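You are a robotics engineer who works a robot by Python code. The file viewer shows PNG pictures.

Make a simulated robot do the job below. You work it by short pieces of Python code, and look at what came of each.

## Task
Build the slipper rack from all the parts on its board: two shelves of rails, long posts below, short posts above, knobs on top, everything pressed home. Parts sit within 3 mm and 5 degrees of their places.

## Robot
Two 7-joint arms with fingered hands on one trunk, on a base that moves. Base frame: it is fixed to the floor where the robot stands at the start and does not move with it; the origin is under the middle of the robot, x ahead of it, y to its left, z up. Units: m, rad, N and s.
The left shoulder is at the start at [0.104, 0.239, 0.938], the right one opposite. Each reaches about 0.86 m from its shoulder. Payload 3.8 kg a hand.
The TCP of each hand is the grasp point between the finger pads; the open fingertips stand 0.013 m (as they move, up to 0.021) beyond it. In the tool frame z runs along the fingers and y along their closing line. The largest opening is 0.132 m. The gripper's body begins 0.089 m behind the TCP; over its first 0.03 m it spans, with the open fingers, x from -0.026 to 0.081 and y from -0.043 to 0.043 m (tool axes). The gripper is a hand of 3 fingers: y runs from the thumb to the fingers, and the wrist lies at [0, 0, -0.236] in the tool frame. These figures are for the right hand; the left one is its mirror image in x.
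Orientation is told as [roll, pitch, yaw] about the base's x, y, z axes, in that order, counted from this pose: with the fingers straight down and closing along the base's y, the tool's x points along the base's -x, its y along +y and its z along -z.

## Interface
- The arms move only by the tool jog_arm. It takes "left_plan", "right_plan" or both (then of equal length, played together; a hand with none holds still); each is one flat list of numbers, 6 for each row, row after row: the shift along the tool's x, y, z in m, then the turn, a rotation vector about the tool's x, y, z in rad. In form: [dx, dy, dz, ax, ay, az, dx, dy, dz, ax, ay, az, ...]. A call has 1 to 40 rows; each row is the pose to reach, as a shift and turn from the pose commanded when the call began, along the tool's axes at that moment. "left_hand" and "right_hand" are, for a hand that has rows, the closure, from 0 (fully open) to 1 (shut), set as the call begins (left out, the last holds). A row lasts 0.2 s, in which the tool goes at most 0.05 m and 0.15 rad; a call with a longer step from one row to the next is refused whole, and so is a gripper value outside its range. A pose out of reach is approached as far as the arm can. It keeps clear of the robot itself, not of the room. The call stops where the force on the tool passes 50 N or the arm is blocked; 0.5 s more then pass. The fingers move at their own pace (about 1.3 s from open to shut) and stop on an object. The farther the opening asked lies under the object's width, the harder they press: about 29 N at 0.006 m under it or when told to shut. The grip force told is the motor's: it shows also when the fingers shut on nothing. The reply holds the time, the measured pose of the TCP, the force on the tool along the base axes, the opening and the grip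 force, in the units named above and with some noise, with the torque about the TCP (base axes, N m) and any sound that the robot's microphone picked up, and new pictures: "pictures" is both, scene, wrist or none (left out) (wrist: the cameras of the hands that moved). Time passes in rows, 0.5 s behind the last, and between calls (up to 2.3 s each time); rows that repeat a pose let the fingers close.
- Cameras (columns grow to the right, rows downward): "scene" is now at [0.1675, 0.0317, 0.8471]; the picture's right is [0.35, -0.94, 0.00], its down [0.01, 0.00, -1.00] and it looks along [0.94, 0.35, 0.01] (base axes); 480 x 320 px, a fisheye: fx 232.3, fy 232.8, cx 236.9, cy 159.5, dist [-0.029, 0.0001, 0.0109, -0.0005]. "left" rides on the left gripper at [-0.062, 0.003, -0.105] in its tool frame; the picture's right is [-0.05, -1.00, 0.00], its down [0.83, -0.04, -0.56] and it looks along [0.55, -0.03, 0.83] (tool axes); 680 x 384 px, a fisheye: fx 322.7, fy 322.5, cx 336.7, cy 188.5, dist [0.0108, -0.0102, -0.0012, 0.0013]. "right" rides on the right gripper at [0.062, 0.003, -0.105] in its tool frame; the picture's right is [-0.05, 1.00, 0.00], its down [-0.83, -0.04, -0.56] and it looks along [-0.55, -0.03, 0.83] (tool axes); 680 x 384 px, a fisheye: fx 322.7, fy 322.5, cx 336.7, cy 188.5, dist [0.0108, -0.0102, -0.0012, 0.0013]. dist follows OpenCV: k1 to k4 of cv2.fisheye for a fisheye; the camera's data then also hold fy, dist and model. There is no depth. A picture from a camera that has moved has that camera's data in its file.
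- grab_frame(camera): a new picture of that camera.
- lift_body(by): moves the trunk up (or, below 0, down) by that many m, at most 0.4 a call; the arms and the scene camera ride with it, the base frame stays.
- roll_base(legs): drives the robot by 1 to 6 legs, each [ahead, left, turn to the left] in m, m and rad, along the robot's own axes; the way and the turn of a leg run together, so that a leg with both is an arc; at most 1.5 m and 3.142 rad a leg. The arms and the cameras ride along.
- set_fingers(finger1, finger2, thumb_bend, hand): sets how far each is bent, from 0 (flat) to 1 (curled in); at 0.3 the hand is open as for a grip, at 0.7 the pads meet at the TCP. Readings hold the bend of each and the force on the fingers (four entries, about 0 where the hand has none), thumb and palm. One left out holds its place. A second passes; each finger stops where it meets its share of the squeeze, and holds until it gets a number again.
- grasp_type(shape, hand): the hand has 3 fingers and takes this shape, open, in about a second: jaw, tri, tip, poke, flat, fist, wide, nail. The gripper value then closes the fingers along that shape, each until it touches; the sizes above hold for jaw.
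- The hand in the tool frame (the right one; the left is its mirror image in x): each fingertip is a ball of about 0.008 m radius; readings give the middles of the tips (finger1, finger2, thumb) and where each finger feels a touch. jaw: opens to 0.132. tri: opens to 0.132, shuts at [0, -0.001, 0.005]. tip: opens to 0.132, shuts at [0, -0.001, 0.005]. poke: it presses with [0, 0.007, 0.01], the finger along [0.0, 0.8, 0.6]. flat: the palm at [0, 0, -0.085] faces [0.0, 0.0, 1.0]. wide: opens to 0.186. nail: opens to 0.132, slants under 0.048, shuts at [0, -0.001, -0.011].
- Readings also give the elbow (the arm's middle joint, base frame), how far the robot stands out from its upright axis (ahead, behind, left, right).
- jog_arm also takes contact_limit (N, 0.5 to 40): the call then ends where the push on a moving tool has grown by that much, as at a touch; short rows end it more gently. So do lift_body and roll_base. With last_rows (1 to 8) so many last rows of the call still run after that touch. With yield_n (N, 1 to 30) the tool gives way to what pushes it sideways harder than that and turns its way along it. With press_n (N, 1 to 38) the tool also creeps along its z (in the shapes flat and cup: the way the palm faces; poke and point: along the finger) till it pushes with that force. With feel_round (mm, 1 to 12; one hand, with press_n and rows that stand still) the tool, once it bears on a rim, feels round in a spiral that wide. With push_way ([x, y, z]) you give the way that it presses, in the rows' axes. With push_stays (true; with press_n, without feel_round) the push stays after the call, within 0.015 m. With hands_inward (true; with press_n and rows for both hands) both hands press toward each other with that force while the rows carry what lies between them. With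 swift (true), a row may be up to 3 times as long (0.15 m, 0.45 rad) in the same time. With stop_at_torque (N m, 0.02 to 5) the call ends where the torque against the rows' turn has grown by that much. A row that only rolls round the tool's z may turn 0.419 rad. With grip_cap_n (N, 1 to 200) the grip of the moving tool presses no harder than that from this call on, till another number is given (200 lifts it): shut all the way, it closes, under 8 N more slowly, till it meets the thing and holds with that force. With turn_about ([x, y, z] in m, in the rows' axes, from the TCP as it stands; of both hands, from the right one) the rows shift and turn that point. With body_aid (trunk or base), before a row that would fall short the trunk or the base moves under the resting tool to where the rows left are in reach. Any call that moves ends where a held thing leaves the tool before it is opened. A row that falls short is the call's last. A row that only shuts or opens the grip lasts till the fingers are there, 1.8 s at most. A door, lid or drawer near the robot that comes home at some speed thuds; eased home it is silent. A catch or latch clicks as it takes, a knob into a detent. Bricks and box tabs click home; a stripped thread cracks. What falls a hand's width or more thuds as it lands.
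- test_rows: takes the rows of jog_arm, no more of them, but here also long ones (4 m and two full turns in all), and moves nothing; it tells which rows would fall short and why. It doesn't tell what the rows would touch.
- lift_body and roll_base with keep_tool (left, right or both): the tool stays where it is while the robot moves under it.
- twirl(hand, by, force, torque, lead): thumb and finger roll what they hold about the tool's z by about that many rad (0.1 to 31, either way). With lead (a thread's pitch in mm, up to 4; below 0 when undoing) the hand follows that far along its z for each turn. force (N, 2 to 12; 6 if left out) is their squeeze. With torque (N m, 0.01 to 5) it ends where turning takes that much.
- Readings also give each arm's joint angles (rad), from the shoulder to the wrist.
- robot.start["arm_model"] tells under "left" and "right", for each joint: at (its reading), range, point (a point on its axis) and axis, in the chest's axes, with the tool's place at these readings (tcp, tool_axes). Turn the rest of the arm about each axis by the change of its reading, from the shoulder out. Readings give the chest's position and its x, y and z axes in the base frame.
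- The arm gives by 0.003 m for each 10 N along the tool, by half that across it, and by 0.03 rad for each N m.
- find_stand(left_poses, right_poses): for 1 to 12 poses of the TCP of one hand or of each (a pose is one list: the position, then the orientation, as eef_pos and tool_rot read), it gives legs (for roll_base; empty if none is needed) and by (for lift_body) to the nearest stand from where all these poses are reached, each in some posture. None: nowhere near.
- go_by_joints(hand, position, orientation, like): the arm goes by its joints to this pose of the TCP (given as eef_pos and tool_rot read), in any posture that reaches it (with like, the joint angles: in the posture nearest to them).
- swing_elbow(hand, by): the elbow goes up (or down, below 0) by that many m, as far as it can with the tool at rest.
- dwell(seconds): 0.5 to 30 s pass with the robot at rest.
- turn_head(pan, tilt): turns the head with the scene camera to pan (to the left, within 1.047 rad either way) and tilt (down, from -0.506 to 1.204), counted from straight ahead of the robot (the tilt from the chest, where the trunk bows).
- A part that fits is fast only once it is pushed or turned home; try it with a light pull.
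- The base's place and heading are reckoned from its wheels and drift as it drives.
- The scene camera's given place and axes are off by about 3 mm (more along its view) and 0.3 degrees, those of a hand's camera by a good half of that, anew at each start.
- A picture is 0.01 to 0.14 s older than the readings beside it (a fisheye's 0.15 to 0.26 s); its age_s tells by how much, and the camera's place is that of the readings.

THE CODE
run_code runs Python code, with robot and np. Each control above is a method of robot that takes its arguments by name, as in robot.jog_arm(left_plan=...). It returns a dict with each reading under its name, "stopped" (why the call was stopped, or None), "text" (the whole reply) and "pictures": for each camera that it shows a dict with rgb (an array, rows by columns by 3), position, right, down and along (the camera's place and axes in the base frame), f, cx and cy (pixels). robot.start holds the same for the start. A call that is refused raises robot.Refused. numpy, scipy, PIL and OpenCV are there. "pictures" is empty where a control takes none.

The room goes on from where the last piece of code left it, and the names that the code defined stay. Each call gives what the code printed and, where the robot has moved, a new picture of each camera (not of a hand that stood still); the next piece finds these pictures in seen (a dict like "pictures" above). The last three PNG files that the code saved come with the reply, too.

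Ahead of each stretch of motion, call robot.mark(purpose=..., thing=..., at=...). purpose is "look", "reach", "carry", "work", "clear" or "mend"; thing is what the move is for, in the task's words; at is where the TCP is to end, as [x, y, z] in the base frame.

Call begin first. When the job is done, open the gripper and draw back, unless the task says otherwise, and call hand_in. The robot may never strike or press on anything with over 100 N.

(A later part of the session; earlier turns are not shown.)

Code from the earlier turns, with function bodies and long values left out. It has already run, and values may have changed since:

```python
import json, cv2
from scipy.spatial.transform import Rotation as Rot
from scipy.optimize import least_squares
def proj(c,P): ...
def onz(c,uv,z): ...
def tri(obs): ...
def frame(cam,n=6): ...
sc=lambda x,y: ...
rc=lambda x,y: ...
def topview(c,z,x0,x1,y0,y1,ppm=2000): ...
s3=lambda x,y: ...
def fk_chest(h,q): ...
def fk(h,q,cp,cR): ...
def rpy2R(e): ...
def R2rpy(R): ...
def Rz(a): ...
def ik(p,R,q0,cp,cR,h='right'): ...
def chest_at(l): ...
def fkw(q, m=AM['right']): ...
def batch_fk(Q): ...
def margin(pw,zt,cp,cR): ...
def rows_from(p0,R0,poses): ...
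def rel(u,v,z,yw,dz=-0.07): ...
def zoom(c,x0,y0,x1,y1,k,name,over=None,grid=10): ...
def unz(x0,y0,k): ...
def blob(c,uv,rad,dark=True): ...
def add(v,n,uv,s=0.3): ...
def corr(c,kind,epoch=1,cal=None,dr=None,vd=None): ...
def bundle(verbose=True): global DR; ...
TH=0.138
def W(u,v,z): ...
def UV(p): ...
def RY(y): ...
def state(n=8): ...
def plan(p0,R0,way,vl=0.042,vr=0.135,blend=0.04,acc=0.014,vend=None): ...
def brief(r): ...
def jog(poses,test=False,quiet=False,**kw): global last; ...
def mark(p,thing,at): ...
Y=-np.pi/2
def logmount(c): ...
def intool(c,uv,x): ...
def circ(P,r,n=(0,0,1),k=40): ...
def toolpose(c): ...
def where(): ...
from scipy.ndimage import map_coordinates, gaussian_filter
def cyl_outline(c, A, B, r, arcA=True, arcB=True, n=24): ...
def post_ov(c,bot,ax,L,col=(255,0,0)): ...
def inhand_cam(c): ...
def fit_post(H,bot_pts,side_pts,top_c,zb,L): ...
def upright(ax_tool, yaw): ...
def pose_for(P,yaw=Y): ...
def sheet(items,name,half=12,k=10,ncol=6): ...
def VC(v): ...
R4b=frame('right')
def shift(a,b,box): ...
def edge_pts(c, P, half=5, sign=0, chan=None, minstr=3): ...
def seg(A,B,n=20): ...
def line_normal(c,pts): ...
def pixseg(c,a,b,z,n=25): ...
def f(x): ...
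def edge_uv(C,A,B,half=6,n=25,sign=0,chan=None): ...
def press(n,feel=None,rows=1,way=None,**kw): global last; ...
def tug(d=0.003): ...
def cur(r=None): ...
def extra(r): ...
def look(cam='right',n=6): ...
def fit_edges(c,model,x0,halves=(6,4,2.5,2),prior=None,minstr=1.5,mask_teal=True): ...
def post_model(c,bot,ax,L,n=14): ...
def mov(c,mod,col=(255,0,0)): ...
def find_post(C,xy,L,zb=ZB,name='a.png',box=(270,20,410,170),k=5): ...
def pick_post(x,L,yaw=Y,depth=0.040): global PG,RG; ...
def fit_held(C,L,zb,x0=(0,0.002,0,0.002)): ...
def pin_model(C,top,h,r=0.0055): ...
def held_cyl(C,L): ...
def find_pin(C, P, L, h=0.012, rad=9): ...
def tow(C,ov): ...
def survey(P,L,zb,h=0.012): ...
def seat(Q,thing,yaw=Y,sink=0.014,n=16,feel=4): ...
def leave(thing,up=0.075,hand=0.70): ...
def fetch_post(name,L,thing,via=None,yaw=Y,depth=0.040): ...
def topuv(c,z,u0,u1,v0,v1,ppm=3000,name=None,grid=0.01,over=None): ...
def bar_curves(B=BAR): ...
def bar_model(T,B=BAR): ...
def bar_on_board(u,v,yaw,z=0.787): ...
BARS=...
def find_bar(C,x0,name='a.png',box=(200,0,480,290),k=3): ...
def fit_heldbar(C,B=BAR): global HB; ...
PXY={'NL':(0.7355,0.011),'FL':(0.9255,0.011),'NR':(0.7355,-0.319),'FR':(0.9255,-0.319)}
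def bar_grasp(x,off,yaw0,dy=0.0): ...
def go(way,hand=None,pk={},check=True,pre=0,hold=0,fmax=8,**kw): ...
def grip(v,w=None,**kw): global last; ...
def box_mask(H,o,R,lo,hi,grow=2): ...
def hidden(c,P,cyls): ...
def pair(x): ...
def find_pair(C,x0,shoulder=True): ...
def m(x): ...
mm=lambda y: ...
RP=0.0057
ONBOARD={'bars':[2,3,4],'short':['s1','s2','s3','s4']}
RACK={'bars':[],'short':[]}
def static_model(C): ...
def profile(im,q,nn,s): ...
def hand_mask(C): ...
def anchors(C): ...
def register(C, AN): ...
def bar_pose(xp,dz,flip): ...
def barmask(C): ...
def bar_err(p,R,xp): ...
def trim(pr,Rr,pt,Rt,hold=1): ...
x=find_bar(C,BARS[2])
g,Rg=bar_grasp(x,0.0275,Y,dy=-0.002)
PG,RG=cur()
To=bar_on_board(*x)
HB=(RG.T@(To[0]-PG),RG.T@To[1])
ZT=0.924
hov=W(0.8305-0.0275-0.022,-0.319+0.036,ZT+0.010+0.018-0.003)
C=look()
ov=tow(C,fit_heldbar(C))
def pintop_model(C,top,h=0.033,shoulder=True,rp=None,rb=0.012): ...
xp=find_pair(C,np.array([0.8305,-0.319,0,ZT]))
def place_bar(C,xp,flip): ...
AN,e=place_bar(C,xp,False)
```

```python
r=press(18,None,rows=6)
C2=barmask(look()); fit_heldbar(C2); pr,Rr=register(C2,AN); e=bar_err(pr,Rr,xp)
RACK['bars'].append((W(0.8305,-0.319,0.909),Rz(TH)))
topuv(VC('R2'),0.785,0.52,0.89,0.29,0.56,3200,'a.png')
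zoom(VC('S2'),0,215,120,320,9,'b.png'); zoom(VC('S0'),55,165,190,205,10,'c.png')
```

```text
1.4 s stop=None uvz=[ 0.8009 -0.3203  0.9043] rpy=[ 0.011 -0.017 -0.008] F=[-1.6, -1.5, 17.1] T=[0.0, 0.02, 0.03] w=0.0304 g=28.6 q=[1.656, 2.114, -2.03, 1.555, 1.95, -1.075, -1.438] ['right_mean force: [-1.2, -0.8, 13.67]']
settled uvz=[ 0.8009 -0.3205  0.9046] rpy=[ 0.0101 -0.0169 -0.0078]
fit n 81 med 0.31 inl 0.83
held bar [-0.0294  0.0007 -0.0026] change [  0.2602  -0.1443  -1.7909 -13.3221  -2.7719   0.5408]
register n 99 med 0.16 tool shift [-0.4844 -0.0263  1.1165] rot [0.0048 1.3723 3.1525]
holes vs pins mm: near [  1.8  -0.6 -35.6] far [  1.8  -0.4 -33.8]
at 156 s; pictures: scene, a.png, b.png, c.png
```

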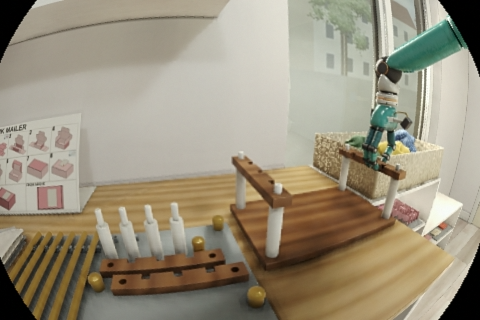

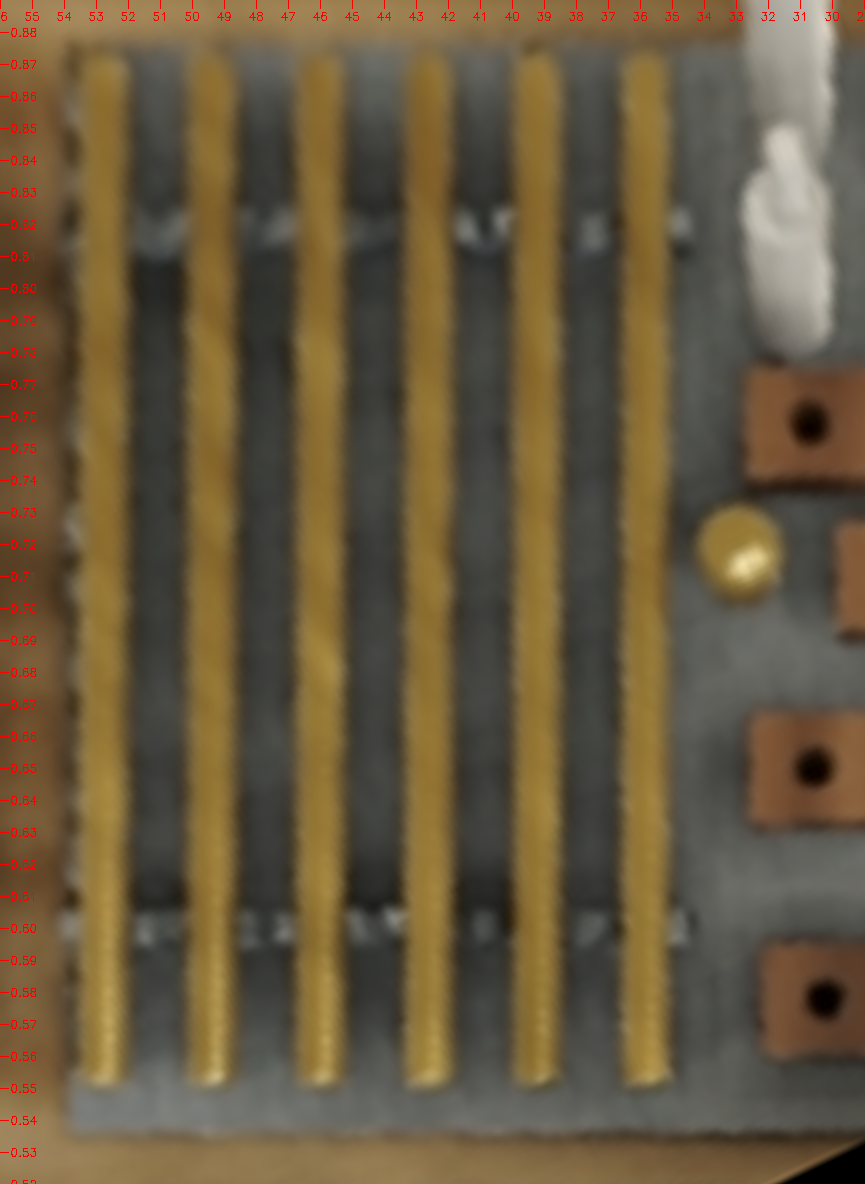

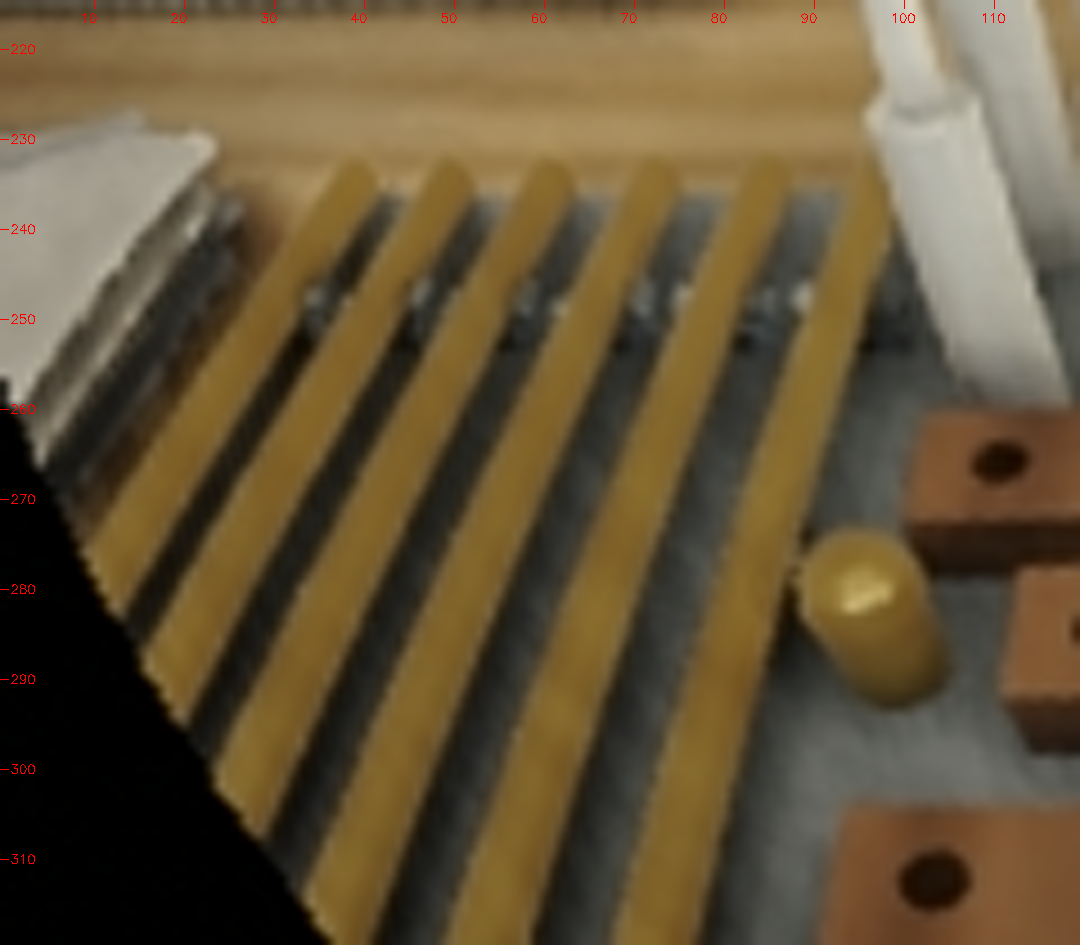

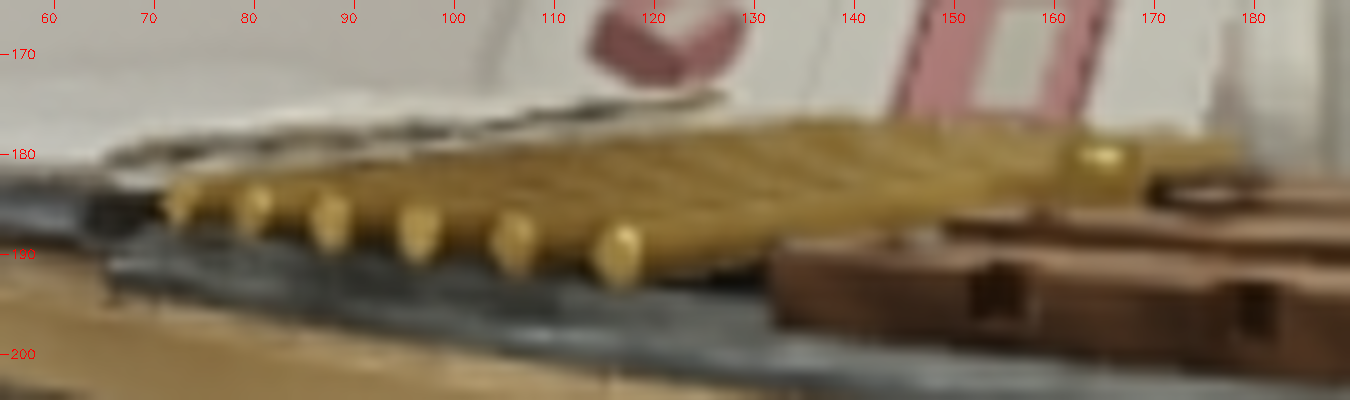

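```python
def rail_model(c,A,B,r,n=30,ends=True):
    ax=(B-A)/np.linalg.norm(B-A); cv_=cyl_outline(c,A+ax*.003,B-ax*.003,r,n=n)
    if ends:
        for E,s in((A,-1),(B,1)):
            P=circ(E,r-0.0004,ax,24); d=P-c['position']; rad=P-E
            # the half of the rim that is part of the outline
            facing=(s*ax)@(c['position']-E)>0; side=(rad*d).sum(1)
            keep=(side>0) if facing else (side<0); idx=np.where(keep[:-1])[0]
            if len(idx)>3:
                st=[i for i in idx if (i-1)%23 not in idx][0]; cv_.append(P[[(st+j)%23 for j in range(len(idx))]])
    return [(q,0,None) for q in cv_],[]
def rails_m(c,x):
    cv_=[]
    for i in range(6):
        d=np.array([np.cos(x[4]),np.sin(x[4])])*x[6]/2; o=np.array([x[5],x[0]+i*x[1]])
        cv_+=rail_model(c,W(*(o-d),x[2]),W(*(o+d),x[2]),x[3])[0]
    return cv_,[]
out={}
for zz in(0.783,0.789):
  for v in('R2','S2'):
    c=VC(v); y=fit_edges(c,lambda y:rails_m(c,[y[0],y[1],zz,*y[2:]]),[0.358,0.0338,0.007,0,0.712,0.32],halves=(2.5,2,1.5),prior=[.01,.01,.01,.1,.01,.01]); print(zz,v,y)
```

```text
Traceback (most recent call last):
  File "code51", line 22, in <module>
    c=VC(v); y=fit_edges(c,lambda y:rails_m(c,[y[0],y[1],zz,*y[2:]]),[0.358,0.0338,0.007,0,0.712,0.32],halves=(2.5,2,1.5),prior=[.01,.01,.01,.1,.01,.01]); print(zz,v,y)
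               ~~~~~~~~~^^^^^^^^^^^^^^^^^^^^^^^^^^^^^^^^^^^^^^^^^^^^^^^^^^^^^^^^^^^^^^^^^^^^^^^^^^^^^^^^^^^^^^^^^^^^^^^^^^^^^^^^^^^^^^^^^^^^^^^^^^^^^^^^^
  File "code30", line 46, in fit_edges
    sol=least_squares(f,x,x_scale=0.001,loss='cauchy',f_scale=max(0.4,half/5)); x=sol.x
  File "code30", line 44, in f
    cc=model(xx)[0]; P=np.array([cc[m[0]][0][m[1]] for m in meas]); r=((proj(c,P)-Q)*N).sum(1)
                                 ~~~~~~~~~~~^^^^^^
IndexError: index 11 is out of bounds for axis 0 with size 11
at 156 s; pictures: none, as the robot has not moved
```

```python
def rail_model(c,A,B,r,n=30,ends=True):
    ax=(B-A)/np.linalg.norm(B-A); cv_=cyl_outline(c,A+ax*.003,B-ax*.003,r,n=n)
    if ends:
        for E,s in((A,-1),(B,1)):
            o=c['position']-E; facing=(s*ax)@o>0; e1=o-ax*(o@ax); e1/=np.linalg.norm(e1); e2=np.cross(ax,e1)
            t=np.linspace(-1.1,1.1,9)[:,None]; cv_.append(E+(r-0.0004)*((-1 if facing else 1)*e1*np.cos(t)+e2*np.sin(t)))
    return [(q,0,None) for q in cv_],[]
for zz in(0.783,0.789):
  for v in('R2','S2'):
    c=VC(v); y=fit_edges(c,lambda y:rails_m(c,[y[0],y[1],zz,*y[2:]]),[0.358,0.0338,0.007,0,0.712,0.32],halves=(2.5,2,1.5),prior=[.01,.01,.01,.1,.01,.01]); print(zz,v,y)
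def RL(yaw,lean): return RY(yaw)@Rot.from_rotvec([lean,0,0]).as_matrix()
print(UV(RL(0,-0.35)[:,2]))
for i in(0,2,5):
    jog([(W(0.75,0.0,0.98),RY(0)),(W(0.69,0.3,0.92),RL(0,-0.2)),(W(0.70,0.358+0.0338*i,0.83),RL(0,-0.35)),(W(0.70,0.358+0.0338*i,0.788),RL(0,-0.35))],test=True)
```

```text
fit n 455 med 0.15 inl 0.98
0.783 R2 [ 0.3587  0.034   0.0068 -0.0013  0.7103  0.3172]
fit n 278 med 0.1 inl 0.97
0.783 S2 [0.3585 0.0339 0.007  0.0078 0.7116 0.3198]
fit n 444 med 0.14 inl 0.96
0.789 R2 [ 0.3582  0.0337  0.0068 -0.0012  0.7126  0.3224]
fit n 273 med 0.1 inl 0.98
0.789 S2 [0.3544 0.0332 0.0069 0.0078 0.7028 0.3192]
[ 0.      0.3429 -0.9394]
test: 4 every row is in reach
test: 4 every row is in reach
test: 4 every row is in reach
at 156 s; pictures: scene
```

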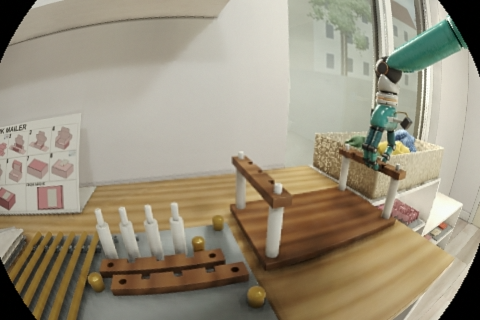

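```python
RAIL=dict(r=0.007,L=0.319,z=0.784,u=0.711,v0=0.3586,p=0.034); ONBOARD['rails']=[0,1,2,3,4,5]; LEAN=-0.33
def rail_grasp(v,z,u,yaw=0):
    Rg=RL(yaw,LEAN); return W(u,v,z)-0.004*Rg[:,2]-0.0005*Rg[:,1],Rg
def find_rails(C,name='a.png'):
    def m(x):
        cv_=[]
        for i in ONBOARD['rails'][:3]:
            d=np.array([np.cos(x[2]),np.sin(x[2])])*RAIL['L']/2; o=np.array([RAIL['u'],RAIL['v0']+i*RAIL['p']+x[0]])
            cv_+=rail_model(C,W(*(o-d),RAIL['z']+x[1]),W(*(o+d),RAIL['z']+x[1]),RAIL['r'],n=50,ends=False)[0]
        return cv_,[]
    C['mask']=None; C['mask']=hand_mask(C)
    x=fit_edges(C,m,[0,0,0],halves=(8,5,3,2),prior=[.01,.003,.03]); print('rails dv,dz,yaw',x*1000)
    if name: zoom(C,200,0,560,300,2.5,name,mov(C,m(x)))
    return x
def reach_rail(i,u,via):
    g,Rg=rail_grasp(RAIL['v0']+i*RAIL['p'],RAIL['z'],u); mark('reach','rail',g)
    go(via+[(g-0.06*Rg[:,2]+[0,0,0.015],Rg,0.03),(g-0.03*Rg[:,2],Rg)],hand=0.83,hold=2,pk=dict(acc=0.012,vend=0.007))
    C=look(); x=find_rails(C); return C,x
leave('side bar',up=0.055,hand=0.62)
C,x=reach_rail(0,0.68,[(W(0.74,0.0,0.975),RY(0),0.08),(W(0.685,0.26,0.92),RL(0,-0.22),0.06)])
```

```text
test: 5 every row is in reach
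stop=None uvz=[ 0.8027 -0.3189  0.9524] rpy=[ 0.015 -0.008 -0.009] F=[-0.5, 0.4, 0.2] T=[0.01, -0.02, -0.02] w=0.0497 g=0.1 q=[1.672, 2.164, -1.887, 1.555, 1.92, -1.246, -1.424] []
test: 25 every row is in reach
stop=None uvz=[0.6787 0.3446 0.8165] rpy=[ 0.329 -0.001  0.002] F=[-0.6, 0.9, -0.8] T=[0.0, -0.01, -0.02] w=0.022 g=0.1 q=[1.606, 0.792, -1.651, 1.782, 1.335, -0.848, 0.353] ['right_mean force: [0.2, 0.42, -0.22]']
fit n 183 med 0.18 inl 0.99
rails dv,dz,yaw [ 0.2331 -0.5034 -0.0311]
at 164 s; pictures: scene, right, a.png
```

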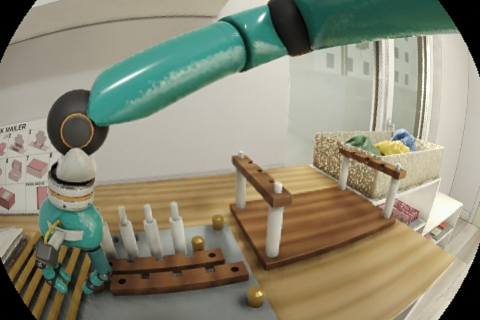

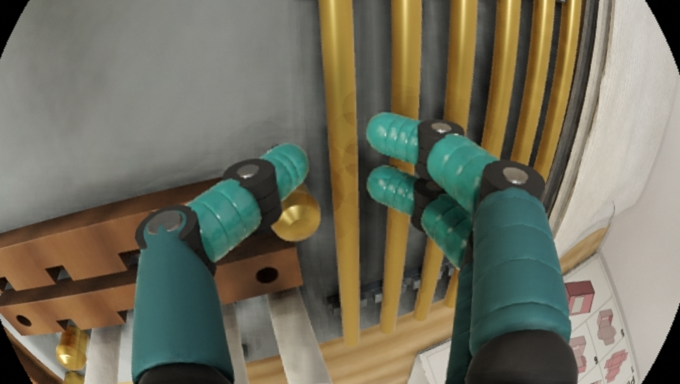

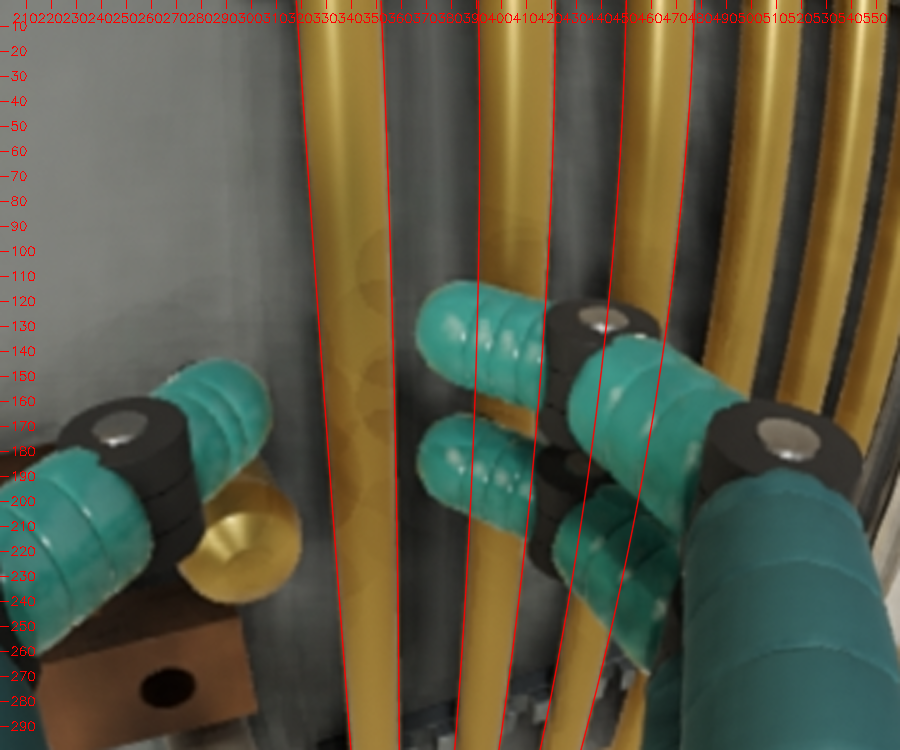

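```python
def take_rail(i,u,x):
    global HR,PG,RG
    v=RAIL['v0']+i*RAIL['p']+x[0]; z=RAIL['z']+x[1]; g,Rg=rail_grasp(v,z,u)
    go([(g-0.015*Rg[:,2],Rg,0.007),(g,Rg)],pk=dict(vl=0.015,acc=0.006))
    C=look(); x2=find_rails(C,None); p,R=cur(); c0=W(RAIL['u'],RAIL['v0']+i*RAIL['p']+x2[0],RAIL['z']+x2[1]); o=R.T@(c0-p); print('rail in tool before closing',o*1000)
    assert abs(o[1])<0.005 and abs(o[2]-0.0045)<0.004
    grip(1.0,(0.008,0.018)); PG,RG=cur(); ONBOARD['rails'].remove(i)
    HR=(np.array([o[0],-0.0003,o[2]]),np.array([1.,0,0]))
def rail_pose(u,z,v=-0.154,yaw=0.0):
    # rail's axis along v (turned by yaw), its middle at u,v,z
    R=RY(Y); a=R@HR[1]; t=W(-np.sin(yaw),np.cos(yaw),0); k=np.cross(a,t); R=Rot.from_rotvec(k).as_matrix()@R
    return W(u,v,z)-R@HR[0],R
def carry_rail(un,ztop):
    ph,Rh=rail_pose(un,ztop+0.007+0.006); zc=ztop+0.052; u0,v0,_=UV(PG)
    mark('carry','rail',ph-[0,0,0.019])
    go([(PG+[0,0,0.06],RG,0.035),(W(u0+0.03,v0-0.07,zc),RL(-0.35,-0.15),0.07),(W((un+0.76)/2,0.05,zc+0.005),RY(Y+0.25),0.08),(ph+[0,0,0.04],Rh,0.025),(ph,Rh)],pre=1,hold=2,pk=dict(acc=0.01,vend=0.006))
take_rail(0,0.68,x)
UN=[0.8855,0.8305,0.7755]
carry_rail(UN[0],0.909)
C=look(); Sx=look('scene'); C['mask']=None
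def rail_ends(p,R): o=p+R@HR[0]; a=R@HR[1]; return o-a*RAIL['L']/2,o+a*RAIL['L']/2
A,B=rail_ends(C['p'],C['R']); print(UV(A),UV(B))
for c,nm,box,k in((C,'a.png',(270,200,430,384),6),(Sx,'b.png',(225,130,385,210),9)):
    ov=mov(c,rail_model(c,A,B,0.007))
    for T in RACK['bars']: ov+=mov(c,bar_model(T),(0,200,0))
    zoom(c,*box,k,nm,ov)
```

```text
test: 5 every row is in reach
stop=None uvz=[0.6792 0.357  0.7879] rpy=[ 0.329 -0.003  0.002] F=[0.4, -1.5, 4.8] T=[-0.11, -0.01, 0.0] w=0.0228 g=0.0 q=[1.567, 0.721, -1.672, 1.689, 1.312, -0.813, 0.339] []
fit n 185 med 0.2 inl 0.96
rails dv,dz,yaw [ 1.0036 -0.8309  1.9454]
rail in tool before closing [-30.9956   0.0936   6.0346]
stop=None uvz=[0.6785 0.3578 0.7861] rpy=[ 0.331 -0.001  0.002] F=[-0.2, 0.1, 1.6] T=[0.01, -0.02, -0.03] w=0.0103 g=29.3 q=[1.564, 0.719, -1.674, 1.688, 1.307, -0.81, 0.342] [[0.0121, 0.0115, 0.0042], [-0.012, 0.0118, 0.005], [0.0005, -0.0123, 0.0031]] [15.0, 13.9, 0.1, 0.0, 29.0, 0.0] ['right_mean force: [0.32, -0.93, 2.77]']
test: 26 every row is in reach
stop=None uvz=[ 0.8835 -0.1239  0.9237] rpy=[-0.004  0.002 -1.576] F=[0.2, 0.5, -0.4] T=[0.04, -0.03, 0.01] w=0.0102 g=29.2 q=[1.609, 1.721, -1.726, 1.543, 1.868, -1.222, 0.599] ['right_mean force: [0.29, 0.02, -0.87]']
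[ 0.8823 -0.3148  0.9184] [0.8834 0.0042 0.9191]
at 172 s; pictures: scene, right, a.png, b.png
```

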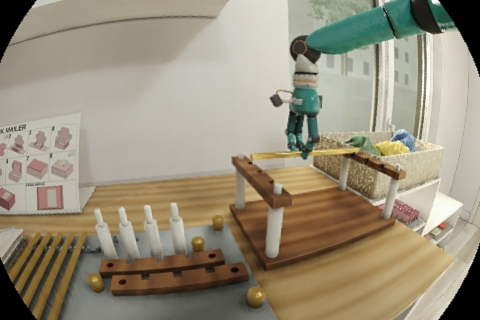

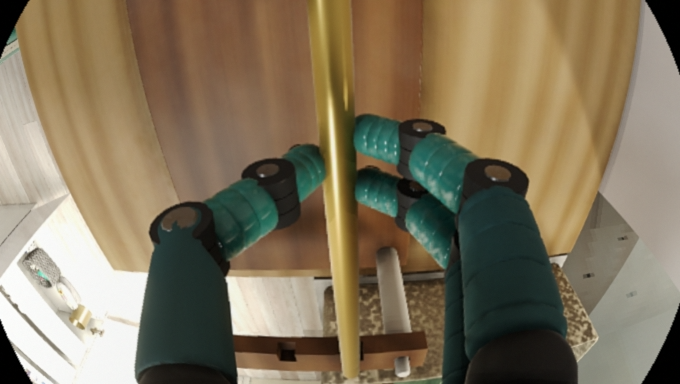

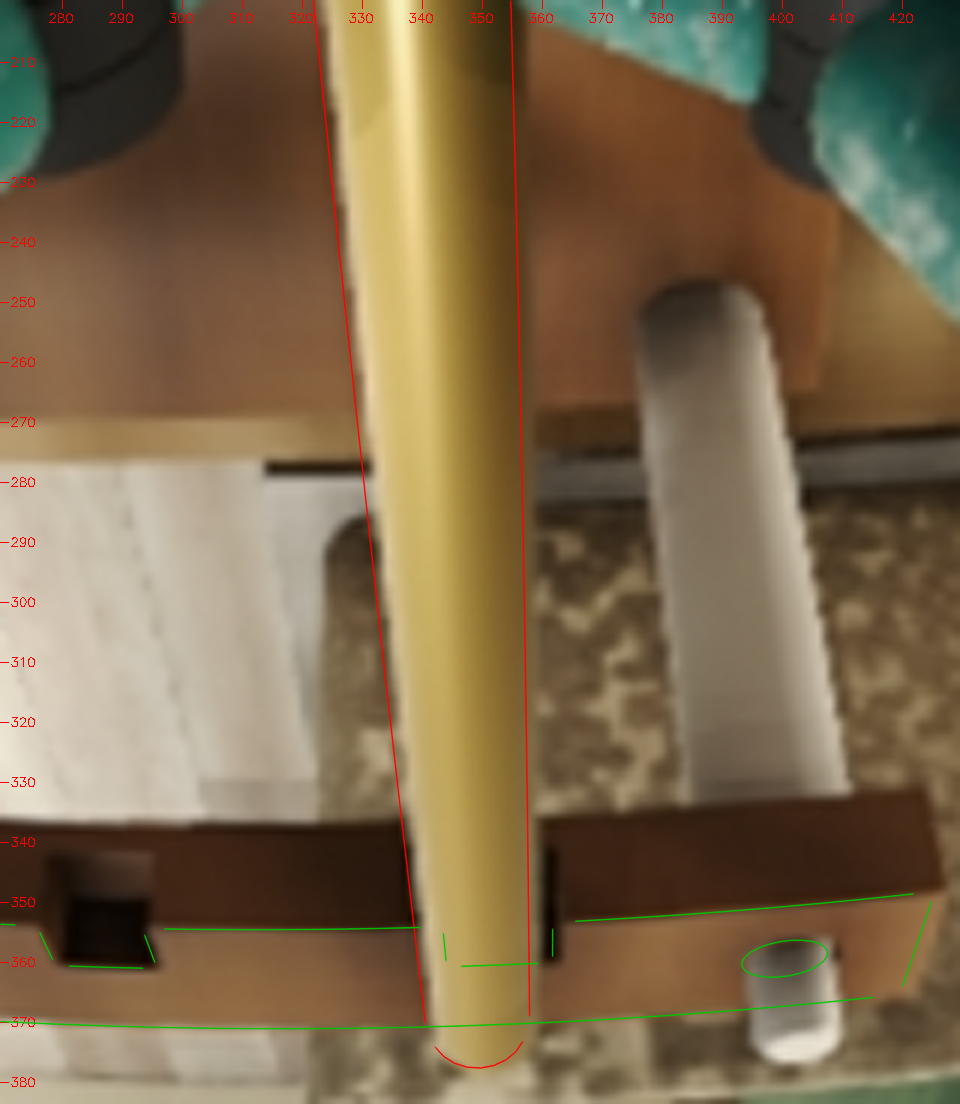

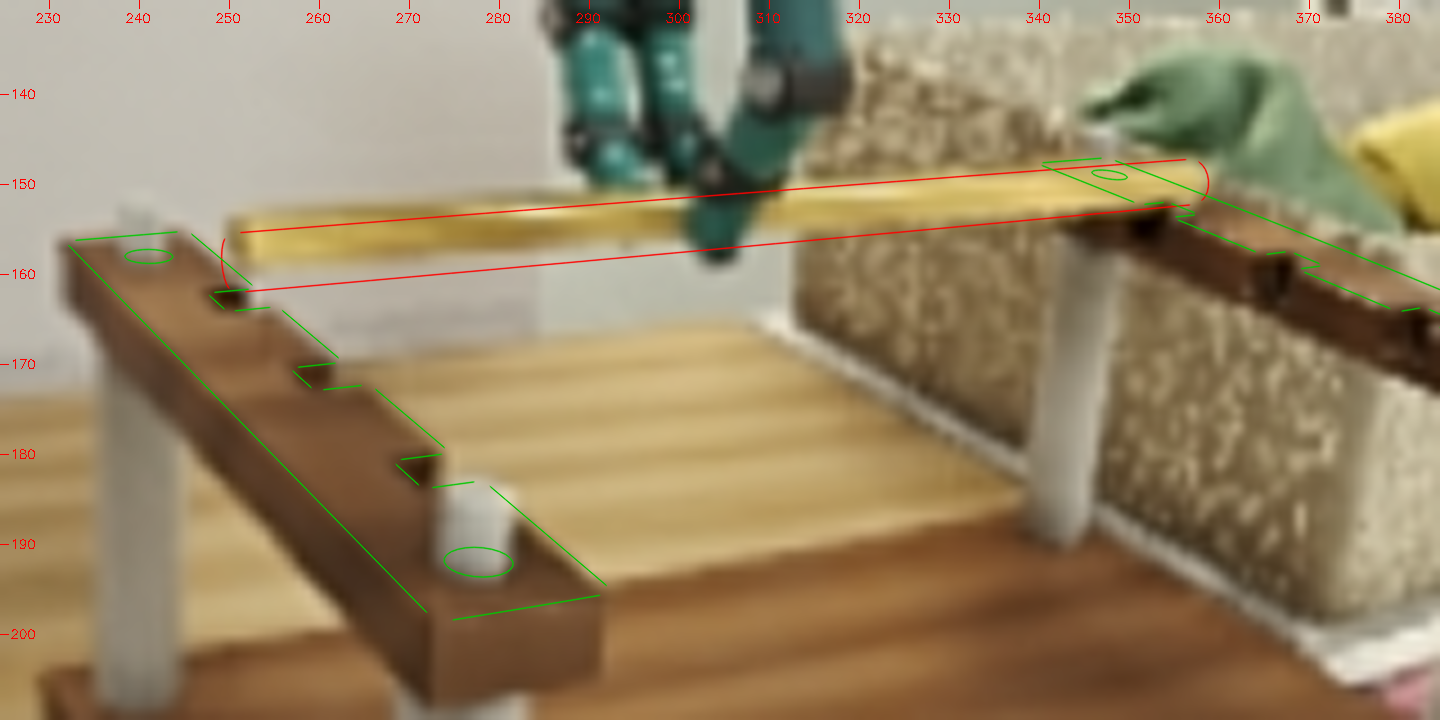

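```python
def ray_hidden(c,P,solids):
    o=np.array(c['position']); D=P-o; Ln=np.linalg.norm(D,axis=1); d=D/Ln[:,None]; hid=np.zeros(len(P),bool)
    for s in solids:
        if s[0]=='box':
            _,O,R,lo,hi=s; oo=(o-O)@R; dd=d@R; dd=np.where(np.abs(dd)<1e-9,1e-9,dd); t1=(np.array(lo)+3e-4-oo)/dd; t2=(np.array(hi)-3e-4-oo)/dd
            tn=np.minimum(t1,t2).max(1); tf=np.maximum(t1,t2).min(1)
        else:
            _,A,B,r=s; ax=B-A; L=np.linalg.norm(ax); ax=ax/L; oo=o-A; oh=oo@ax; dh=d@ax; dh=np.where(np.abs(dh)<1e-9,1e-9,dh); op=oo-oh*ax; dp=d-dh[:,None]*ax
            a=(dp*dp).sum(1); b=dp@op; cc=op@op-(r-3e-4)**2; disc=b*b-a*cc; sq=np.sqrt(np.maximum(disc,0))
            ta,tb=(3e-4-oh)/dh,(L-3e-4-oh)/dh; tn=np.maximum((-b-sq)/a,np.minimum(ta,tb)); tf=np.where(disc>0,np.minimum((-b+sq)/a,np.maximum(ta,tb)),-1)
        hid|=(tn<tf)&(tf>0)&(tn<Ln-5e-4)
    return hid
def hidden(c,P,cyls):
    h=ray_hidden(c,P,[s if isinstance(s[0],str) else ('cyl',*s) for s in cyls if s is not None])
    if c.get('mask') is not None:
        uv=np.round(proj(c,P)).astype(int); ok=(uv[:,0]>=0)&(uv[:,1]>=0)&(uv[:,0]<c['mask'].shape[1])&(uv[:,1]<c['mask'].shape[0]); h[ok]|=c['mask'][uv[ok,1],uv[ok,0]]
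    return h
RACK['rails']=[]; RACK['knobs']=[]
def bar_full(T):
    o,R=T; L,w,t=0.114,0.017,0.018; cv_=[P for k,P in bar_curves().items() if not k.startswith('hole')]
    cv_+=[seg([-L+.004,s*w,-t],[L-.004,s*w,-t],24) for s in(-1,1)]+[seg([s*L,-w+.003,-t],[s*L,w-.003,-t],7) for s in(-1,1)]+[seg([s*L,q*w,-t+.003],[s*L,q*w,-.003],4) for s in(-1,1) for q in(-1,1)]
    return [(o+P@R.T,0,None) for P in cv_],[('box',o,R,(-L,-w,-t),(L,w,0))]
def rack_model(c,extra=()):
    cv_=[];so=list(extra)
    def addpost(b,L):
        sh=b+[0,0,L-0.033]; top=b+[0,0,L]; so.extend([('cyl',b,sh,0.012),('cyl',sh,top,RP)])
        cv_.extend((q,0,None) for q in cyl_outline(c,b+[0,0,.004],sh-[0,0,.003],0.012,n=20)+cyl_outline(c,sh+[0,0,.003],top-[0,0,.002],RP,n=8)+[circ(b,0.012,k=16),circ(sh,0.012,k=16),circ(top-[0,0,.0008],RP,k=16)])
    for k in PXY: addpost(W(*PXY[k],0.781),0.143)
    for k in RACK['short']: addpost(W(*PXY[k],0.909),LS)
    for T in RACK['bars']: a,b=bar_full(T); cv_+=a; so+=b
    for u,z in RACK['rails']:
        A,B=W(u,-0.3135,z),W(u,0.0055,z); so.append(('cyl',A,B,0.007))
    u0,u1,v0,v1=0.7135,0.9475,-0.339,0.031
    for A,B in(((u0,v0),(u1,v0)),((u1,v0),(u1,v1)),((u0,v0),(u0,v1)),((u0,v1),(u1,v1))): cv_.append((seg(W(*A,0.781),W(*B,0.781),24),0,None))
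    return cv_,so
LS=0.113
def moved(c,x):
    dR=Rot.from_rotvec(x[3:]).as_matrix(); o=dict(c); o['position']=c['position']+x[:3]
    for k in('right','down','along'): o[k]=dR@c[k]
    if 'p' in c: o['p']=o['position']+dR@(c['p']-c['position']); o['R']=dR@c['R']
    return o
def fit_cam(c,extra=(),halves=(5,3,2,1.5),sp=0.003,sr=0.005):
    c=dict(c); c['mask']=None; c['mask']=hand_mask(c) if 'p' in c else cv2.dilate((gaussian_filter(c['rgb'][...,1].astype(float),.7)>gaussian_filter(c['rgb'][...,0].astype(float),.7)*1.25+4).astype(np.uint8),np.ones((7,7)))>0
    cv_,so=rack_model(c,extra); vis=[]
    for P,_,_ in cv_:
        idx=np.where(~hidden(c,P,so))[0]
        vis+=[P[run] for run in np.split(idx,np.where(np.diff(idx)>1)[0]+1) if len(run)>1]
    o=c['position']; m=lambda x:([((P-o-x[:3])@Rot.from_rotvec(x[3:]).as_matrix()+o,0,None) for P in vis],[])
    x=fit_edges(c,m,np.zeros(6),halves=halves,prior=[sp/2]*3+[sr/2]*3,minstr=4); print('cam shift',UV(x[:3])*1000,UV(x[3:])*1000)
    return moved(c,x)
def fit_rail(Cs,A0,B0):
    # ends A (right) and B (left); x: middle (3), turn, slope
    L=RAIL['L']; mid=UV((A0+B0)/2); d=UV(B0-A0)/L; x=np.r_[mid,d[0],d[2]]; x0=x.copy()
    def ends(x): d=np.array([x[3],1,x[4]]); d/=np.linalg.norm(d); return W(*(x[:3]-d*L/2)),W(*(x[:3]+d*L/2))
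    ims=[gaussian_filter(c['rgb'].astype(float),(.6,.6,0)) for c in Cs]
    for half in(5,3.5,2.5,1.5,1.5):
        s=np.arange(-half,half+.01,.25); meas=[]
        for ci,(c,im) in enumerate(zip(Cs,ims)):
            cv_=rail_model(c,*ends(x),0.007,n=40)[0]; so=rack_model(c)[1]; cen=ends(x)
            for k,(P,_,_) in enumerate(cv_):
                uv=proj(c,P); t=np.gradient(uv,axis=0); t/=np.linalg.norm(t,axis=1)[:,None]; hid=hidden(c,P,so)
                axd=(cen[1]-cen[0])/L; inner=cen[0]+np.clip((P-cen[0])@axd,0.008,L-0.008)[:,None]*axd; uin=proj(c,inner)
                for j in np.where(~hid)[0]:
                    q=uv[j]; nn=np.array([-t[j,1],t[j,0]])
                    if not(4<q[0]<im.shape[1]-5 and 3<q[1]<im.shape[0]-3): continue
                    if nn@(q-uin[j])<0: nn=-nn
                    pr=profile(im,q,nn,s); gr=gaussian_filter(np.gradient(pr,.25,axis=0),(1.5,0))
                    gold=(pr[:,1]-pr[:,2])/(pr[:,1]+20); gg=gaussian_filter(np.gradient(gold,.25),1.5)
                    mm=np.linalg.norm(gr,axis=1)*np.where(gg<0.01,1,0.3); i=int(mm.argmax())
                    if 0<i<len(s)-1 and mm[i]>4: meas.append((ci,k,j,q+(s[i]+.125*(mm[i-1]-mm[i+1])/(mm[i-1]-2*mm[i]+mm[i+1]))*nn,nn))
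        def f(x):
            U=[[proj(c,P) for P,_,_ in rail_model(c,*ends(x),0.007,n=40)[0]] for c in Cs]
            return np.r_[[(U[ci][k][j]-q)@nn for ci,k,j,q,nn in meas],(x-x0)/[.01,.005,.01,.05,.05]]
        sol=least_squares(f,x,x_scale=1e-3,loss='cauchy',f_scale=max(.4,half/5)); x=sol.x
    r=sol.fun[:len(meas)]
    print('rail fit',{(ci,k):(len(z),round(float(np.median(z)),2)) for ci in range(len(Cs)) for k in range(4) for z in [[r[i] for i,m_ in enumerate(meas) if m_[:2]==(ci,k)]] if z})
    return ends(x)
def survey_rail(un,ztop,show=True):
    C=look(); Sx=look('scene'); A,B=rail_ends(C['p'],C['R']); ex=[('cyl',A,B,0.010)]
    Cf=fit_cam(C,ex); Sf=fit_cam(Sx,ex,halves=(3,2,1.5,1.2)); A,B=fit_rail([Cf,Sf],*rail_ends(Cf['p'],Cf['R']))
    print('right end vs pocket mm',((UV(A)-[un,-0.3135,ztop+.007])*1000).round(1),'left end',((UV(B)-[un,0.0055,ztop+.007])*1000).round(1))
    if show:
        its=[]
        for c,P,h in((Sf,B,16),(Sf,A,16)): its.append(('',c,proj(c,P)[0],mov(c,(rail_model(c,A,B,.007)[0],[None]))+mov(c,rack_model(c,[('cyl',A,B,.007)]),(0,200,0))))
        sheet(its,'a.png',16,14,2); c=Cf; uv=proj(c,A)[0]
        sheet([('',c,[uv[0],min(uv[1],350)],mov(c,(rail_model(c,A,B,.007)[0],[None]))+mov(c,rack_model(c,[('cyl',A,B,.007)]),(0,200,0)))],'b.png',36,7,1)
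    return Cf,A,B
Cf,A,B=survey_rail(UN[0],0.909)
```

```text
fit n 142 med 0.24 inl 0.92
cam shift [-0.5262  0.1144 -1.6407] [-5.126  -0.0905 -0.8895]
fit n 401 med 0.33 inl 0.93
cam shift [-0.4575 -0.337  -0.2119] [-0.2032  0.188  -1.7832]
rail fit {(0, 0): (24, -0.03), (0, 1): (27, 0.07), (0, 2): (8, -0.08), (1, 0): (24, 0.19), (1, 1): (36, 0.12), (1, 2): (6, 0.06), (1, 3): (9, -0.01)}
right end vs pocket mm [-2.7 -3.7  1.8] left end [-1.5 -3.8  7.6]
at 172 s; pictures: a.png, b.png
```

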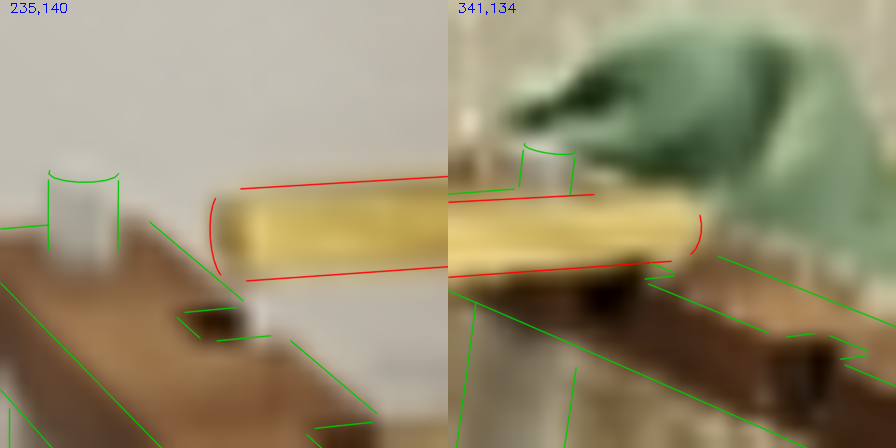

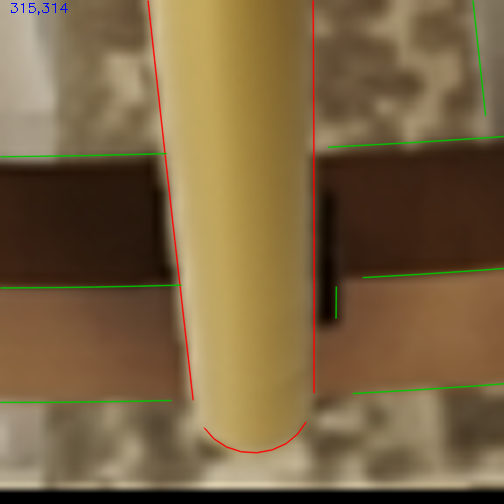

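```python
def set_HR(Cf,A,B):
    global HR
    HR=(Cf['R'].T@((A+B)/2-Cf['p']),Cf['R'].T@(B-A)/RAIL['L']); print('HR',HR)
set_HR(Cf,A,B)
pt,Rt=rail_pose(UN[0],0.909+0.007+0.002); trim(Cf['p'],Cf['R'],pt,Rt,hold=2)
Cf,A,B=survey_rail(UN[0],0.909); set_HR(Cf,A,B)
```

```text
HR (array([-0.0329,  0.0008,  0.0029]), array([ 0.9998, -0.001 , -0.0209]))
stop=None uvz=[ 0.8854 -0.1225  0.9214] rpy=[-0.001 -0.017 -1.573] F=[0.7, 0.5, -0.5] T=[-0.01, -0.01, 0.01] w=0.0102 g=28.7 q=[1.609, 1.702, -1.726, 1.543, 1.847, -1.223, 0.62] ['right_mean force: [0.2, 0.1, -0.35]']
fit n 141 med 0.28 inl 0.94
cam shift [-0.684   0.7039 -1.5796] [-3.2336 -2.0578 -0.3096]
fit n 396 med 0.3 inl 0.91
cam shift [-0.5421 -0.1602 -0.1642] [-0.4639  0.3515 -1.3621]
rail fit {(0, 0): (22, 0.03), (0, 1): (26, 0.07), (0, 2): (7, -0.13), (1, 0): (25, 0.17), (1, 1): (32, 0.05), (1, 2): (5, 0.25), (1, 3): (4, 0.06)}
right end vs pocket mm [0.2 0.6 2.3] left end [0.2 0.6 2.4]
HR (array([-0.0311,  0.0009,  0.0025]), array([ 0.9998, -0.0009, -0.0196]))
at 173 s; pictures: scene, right, a.png, b.png
```

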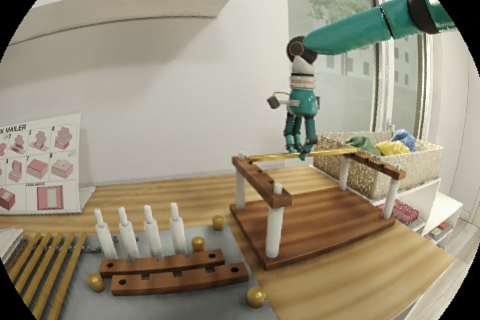

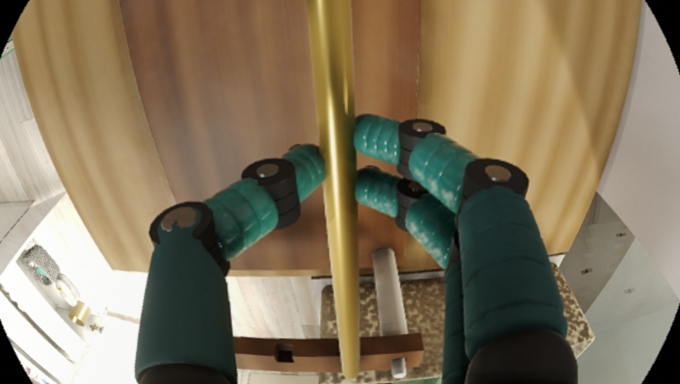

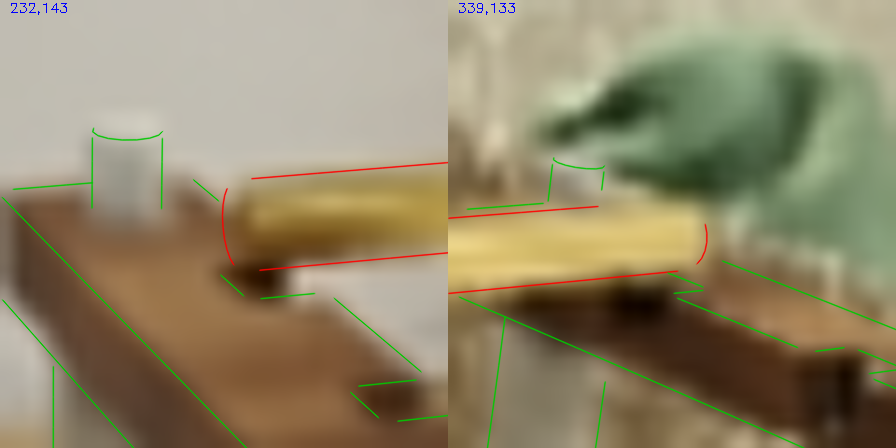

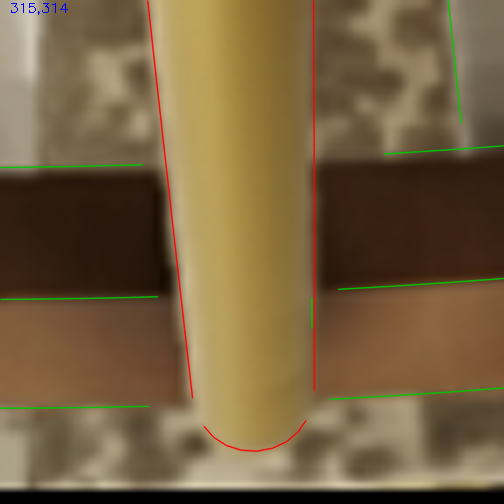

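```python
p,R=cur(); mark('work','rail',p-[0,0,0.0165])
r=go([(p-[0,0,0.0165],R)],pk=dict(vl=0.003,acc=0.003),contact_limit=2.5)
Cf,A,B=survey_rail(UN[0],0.909); set_HR(Cf,A,B)
```

```text
test: 7 every row is in reach
stop=stopped in row 7 (right hand): the force on the tool changed by as much as was asked; the commanded pose now lies on the row's line, as far along as the tool got uvz=[ 0.8854 -0.1199  0.9078] rpy=[-0.001 -0.017 -1.573] F=[-0.6, -0.2, -0.7] T=[0.0, -0.03, 0.01] w=0.0102 g=28.6 q=[1.58, 1.686, -1.731, 1.538, 1.843, -1.189, 0.621] []
fit n 120 med 0.32 inl 0.84
cam shift [-1.1643 -0.1129 -1.5514] [-2.4698 -1.819   0.391 ]
fit n 405 med 0.29 inl 0.94
cam shift [ 0.0301  0.2127 -0.4676] [-0.9518  0.4505 -2.3018]
rail fit {(0, 0): (21, 0.07), (0, 1): (22, -0.0), (0, 2): (4, 0.03), (1, 0): (29, 0.12), (1, 1): (29, 0.29), (1, 3): (1, 0.25)}
right end vs pocket mm [  0.1  -3.7 -13.1] left end [  0.5  -3.7 -11.1]
HR (array([-0.0365,  0.0008,  0.0031]), array([ 0.9997, -0.0002, -0.0256]))
at 175 s; pictures: scene, right, a.png, b.png
```

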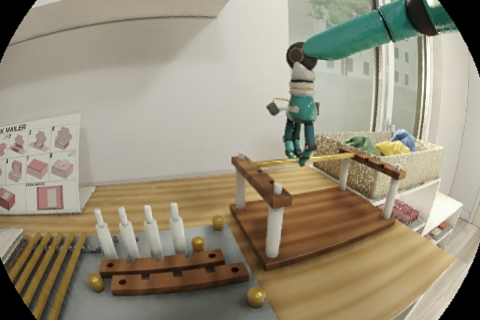

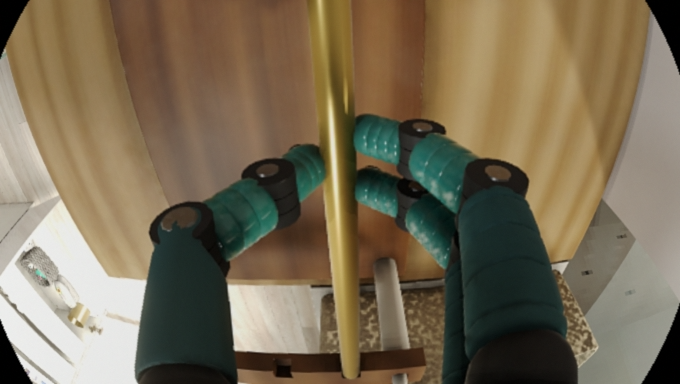

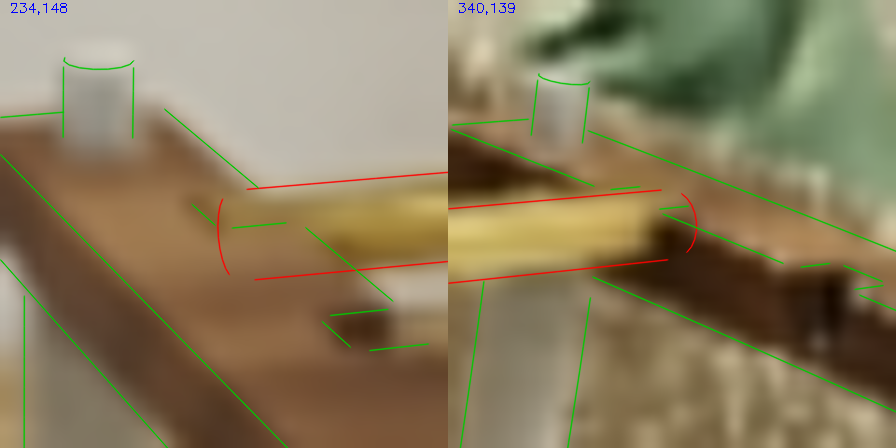

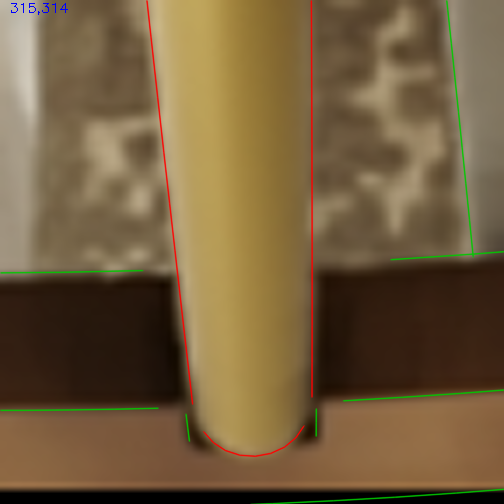

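```python
r=press(16,None,rows=7)
Cf,A,B=survey_rail(UN[0],0.909)
```

```text
2.0 s stop=stopped in row 7 (right hand): the held thing left the tool; the commanded pose is now the measured one uvz=[ 0.8853 -0.1204  0.8897] rpy=[ 0.001 -0.017 -1.574] F=[0.1, 0.5, 0.1] T=[0.0, 0.04, 0.0] w=0.0 g=28.4 q=[1.539, 1.667, -1.735, 1.527, 1.841, -1.143, 0.621] ['right_mean force: [0.06, -0.23, 3.81]']
settled uvz=[ 0.8856 -0.1213  0.89  ] rpy=[-0.0001 -0.0176 -1.5733]
fit n 88 med 0.17 inl 0.95
cam shift [-1.6495 -3.3175 -3.8607] [ 0.1736 -0.8584  7.2477]
fit n 410 med 0.31 inl 0.93
cam shift [-0.0727  0.2269 -0.3086] [-0.7425  0.5203 -2.1098]
rail fit {(0, 0): (9, -0.1), (0, 1): (22, 0.04), (1, 0): (20, -0.2), (1, 1): (17, -0.18)}
right end vs pocket mm [  0.3  -6.5 -10.3] left end [  4.4  -7.8 -38.8]
at 177 s; pictures: scene, right, a.png, b.png
```

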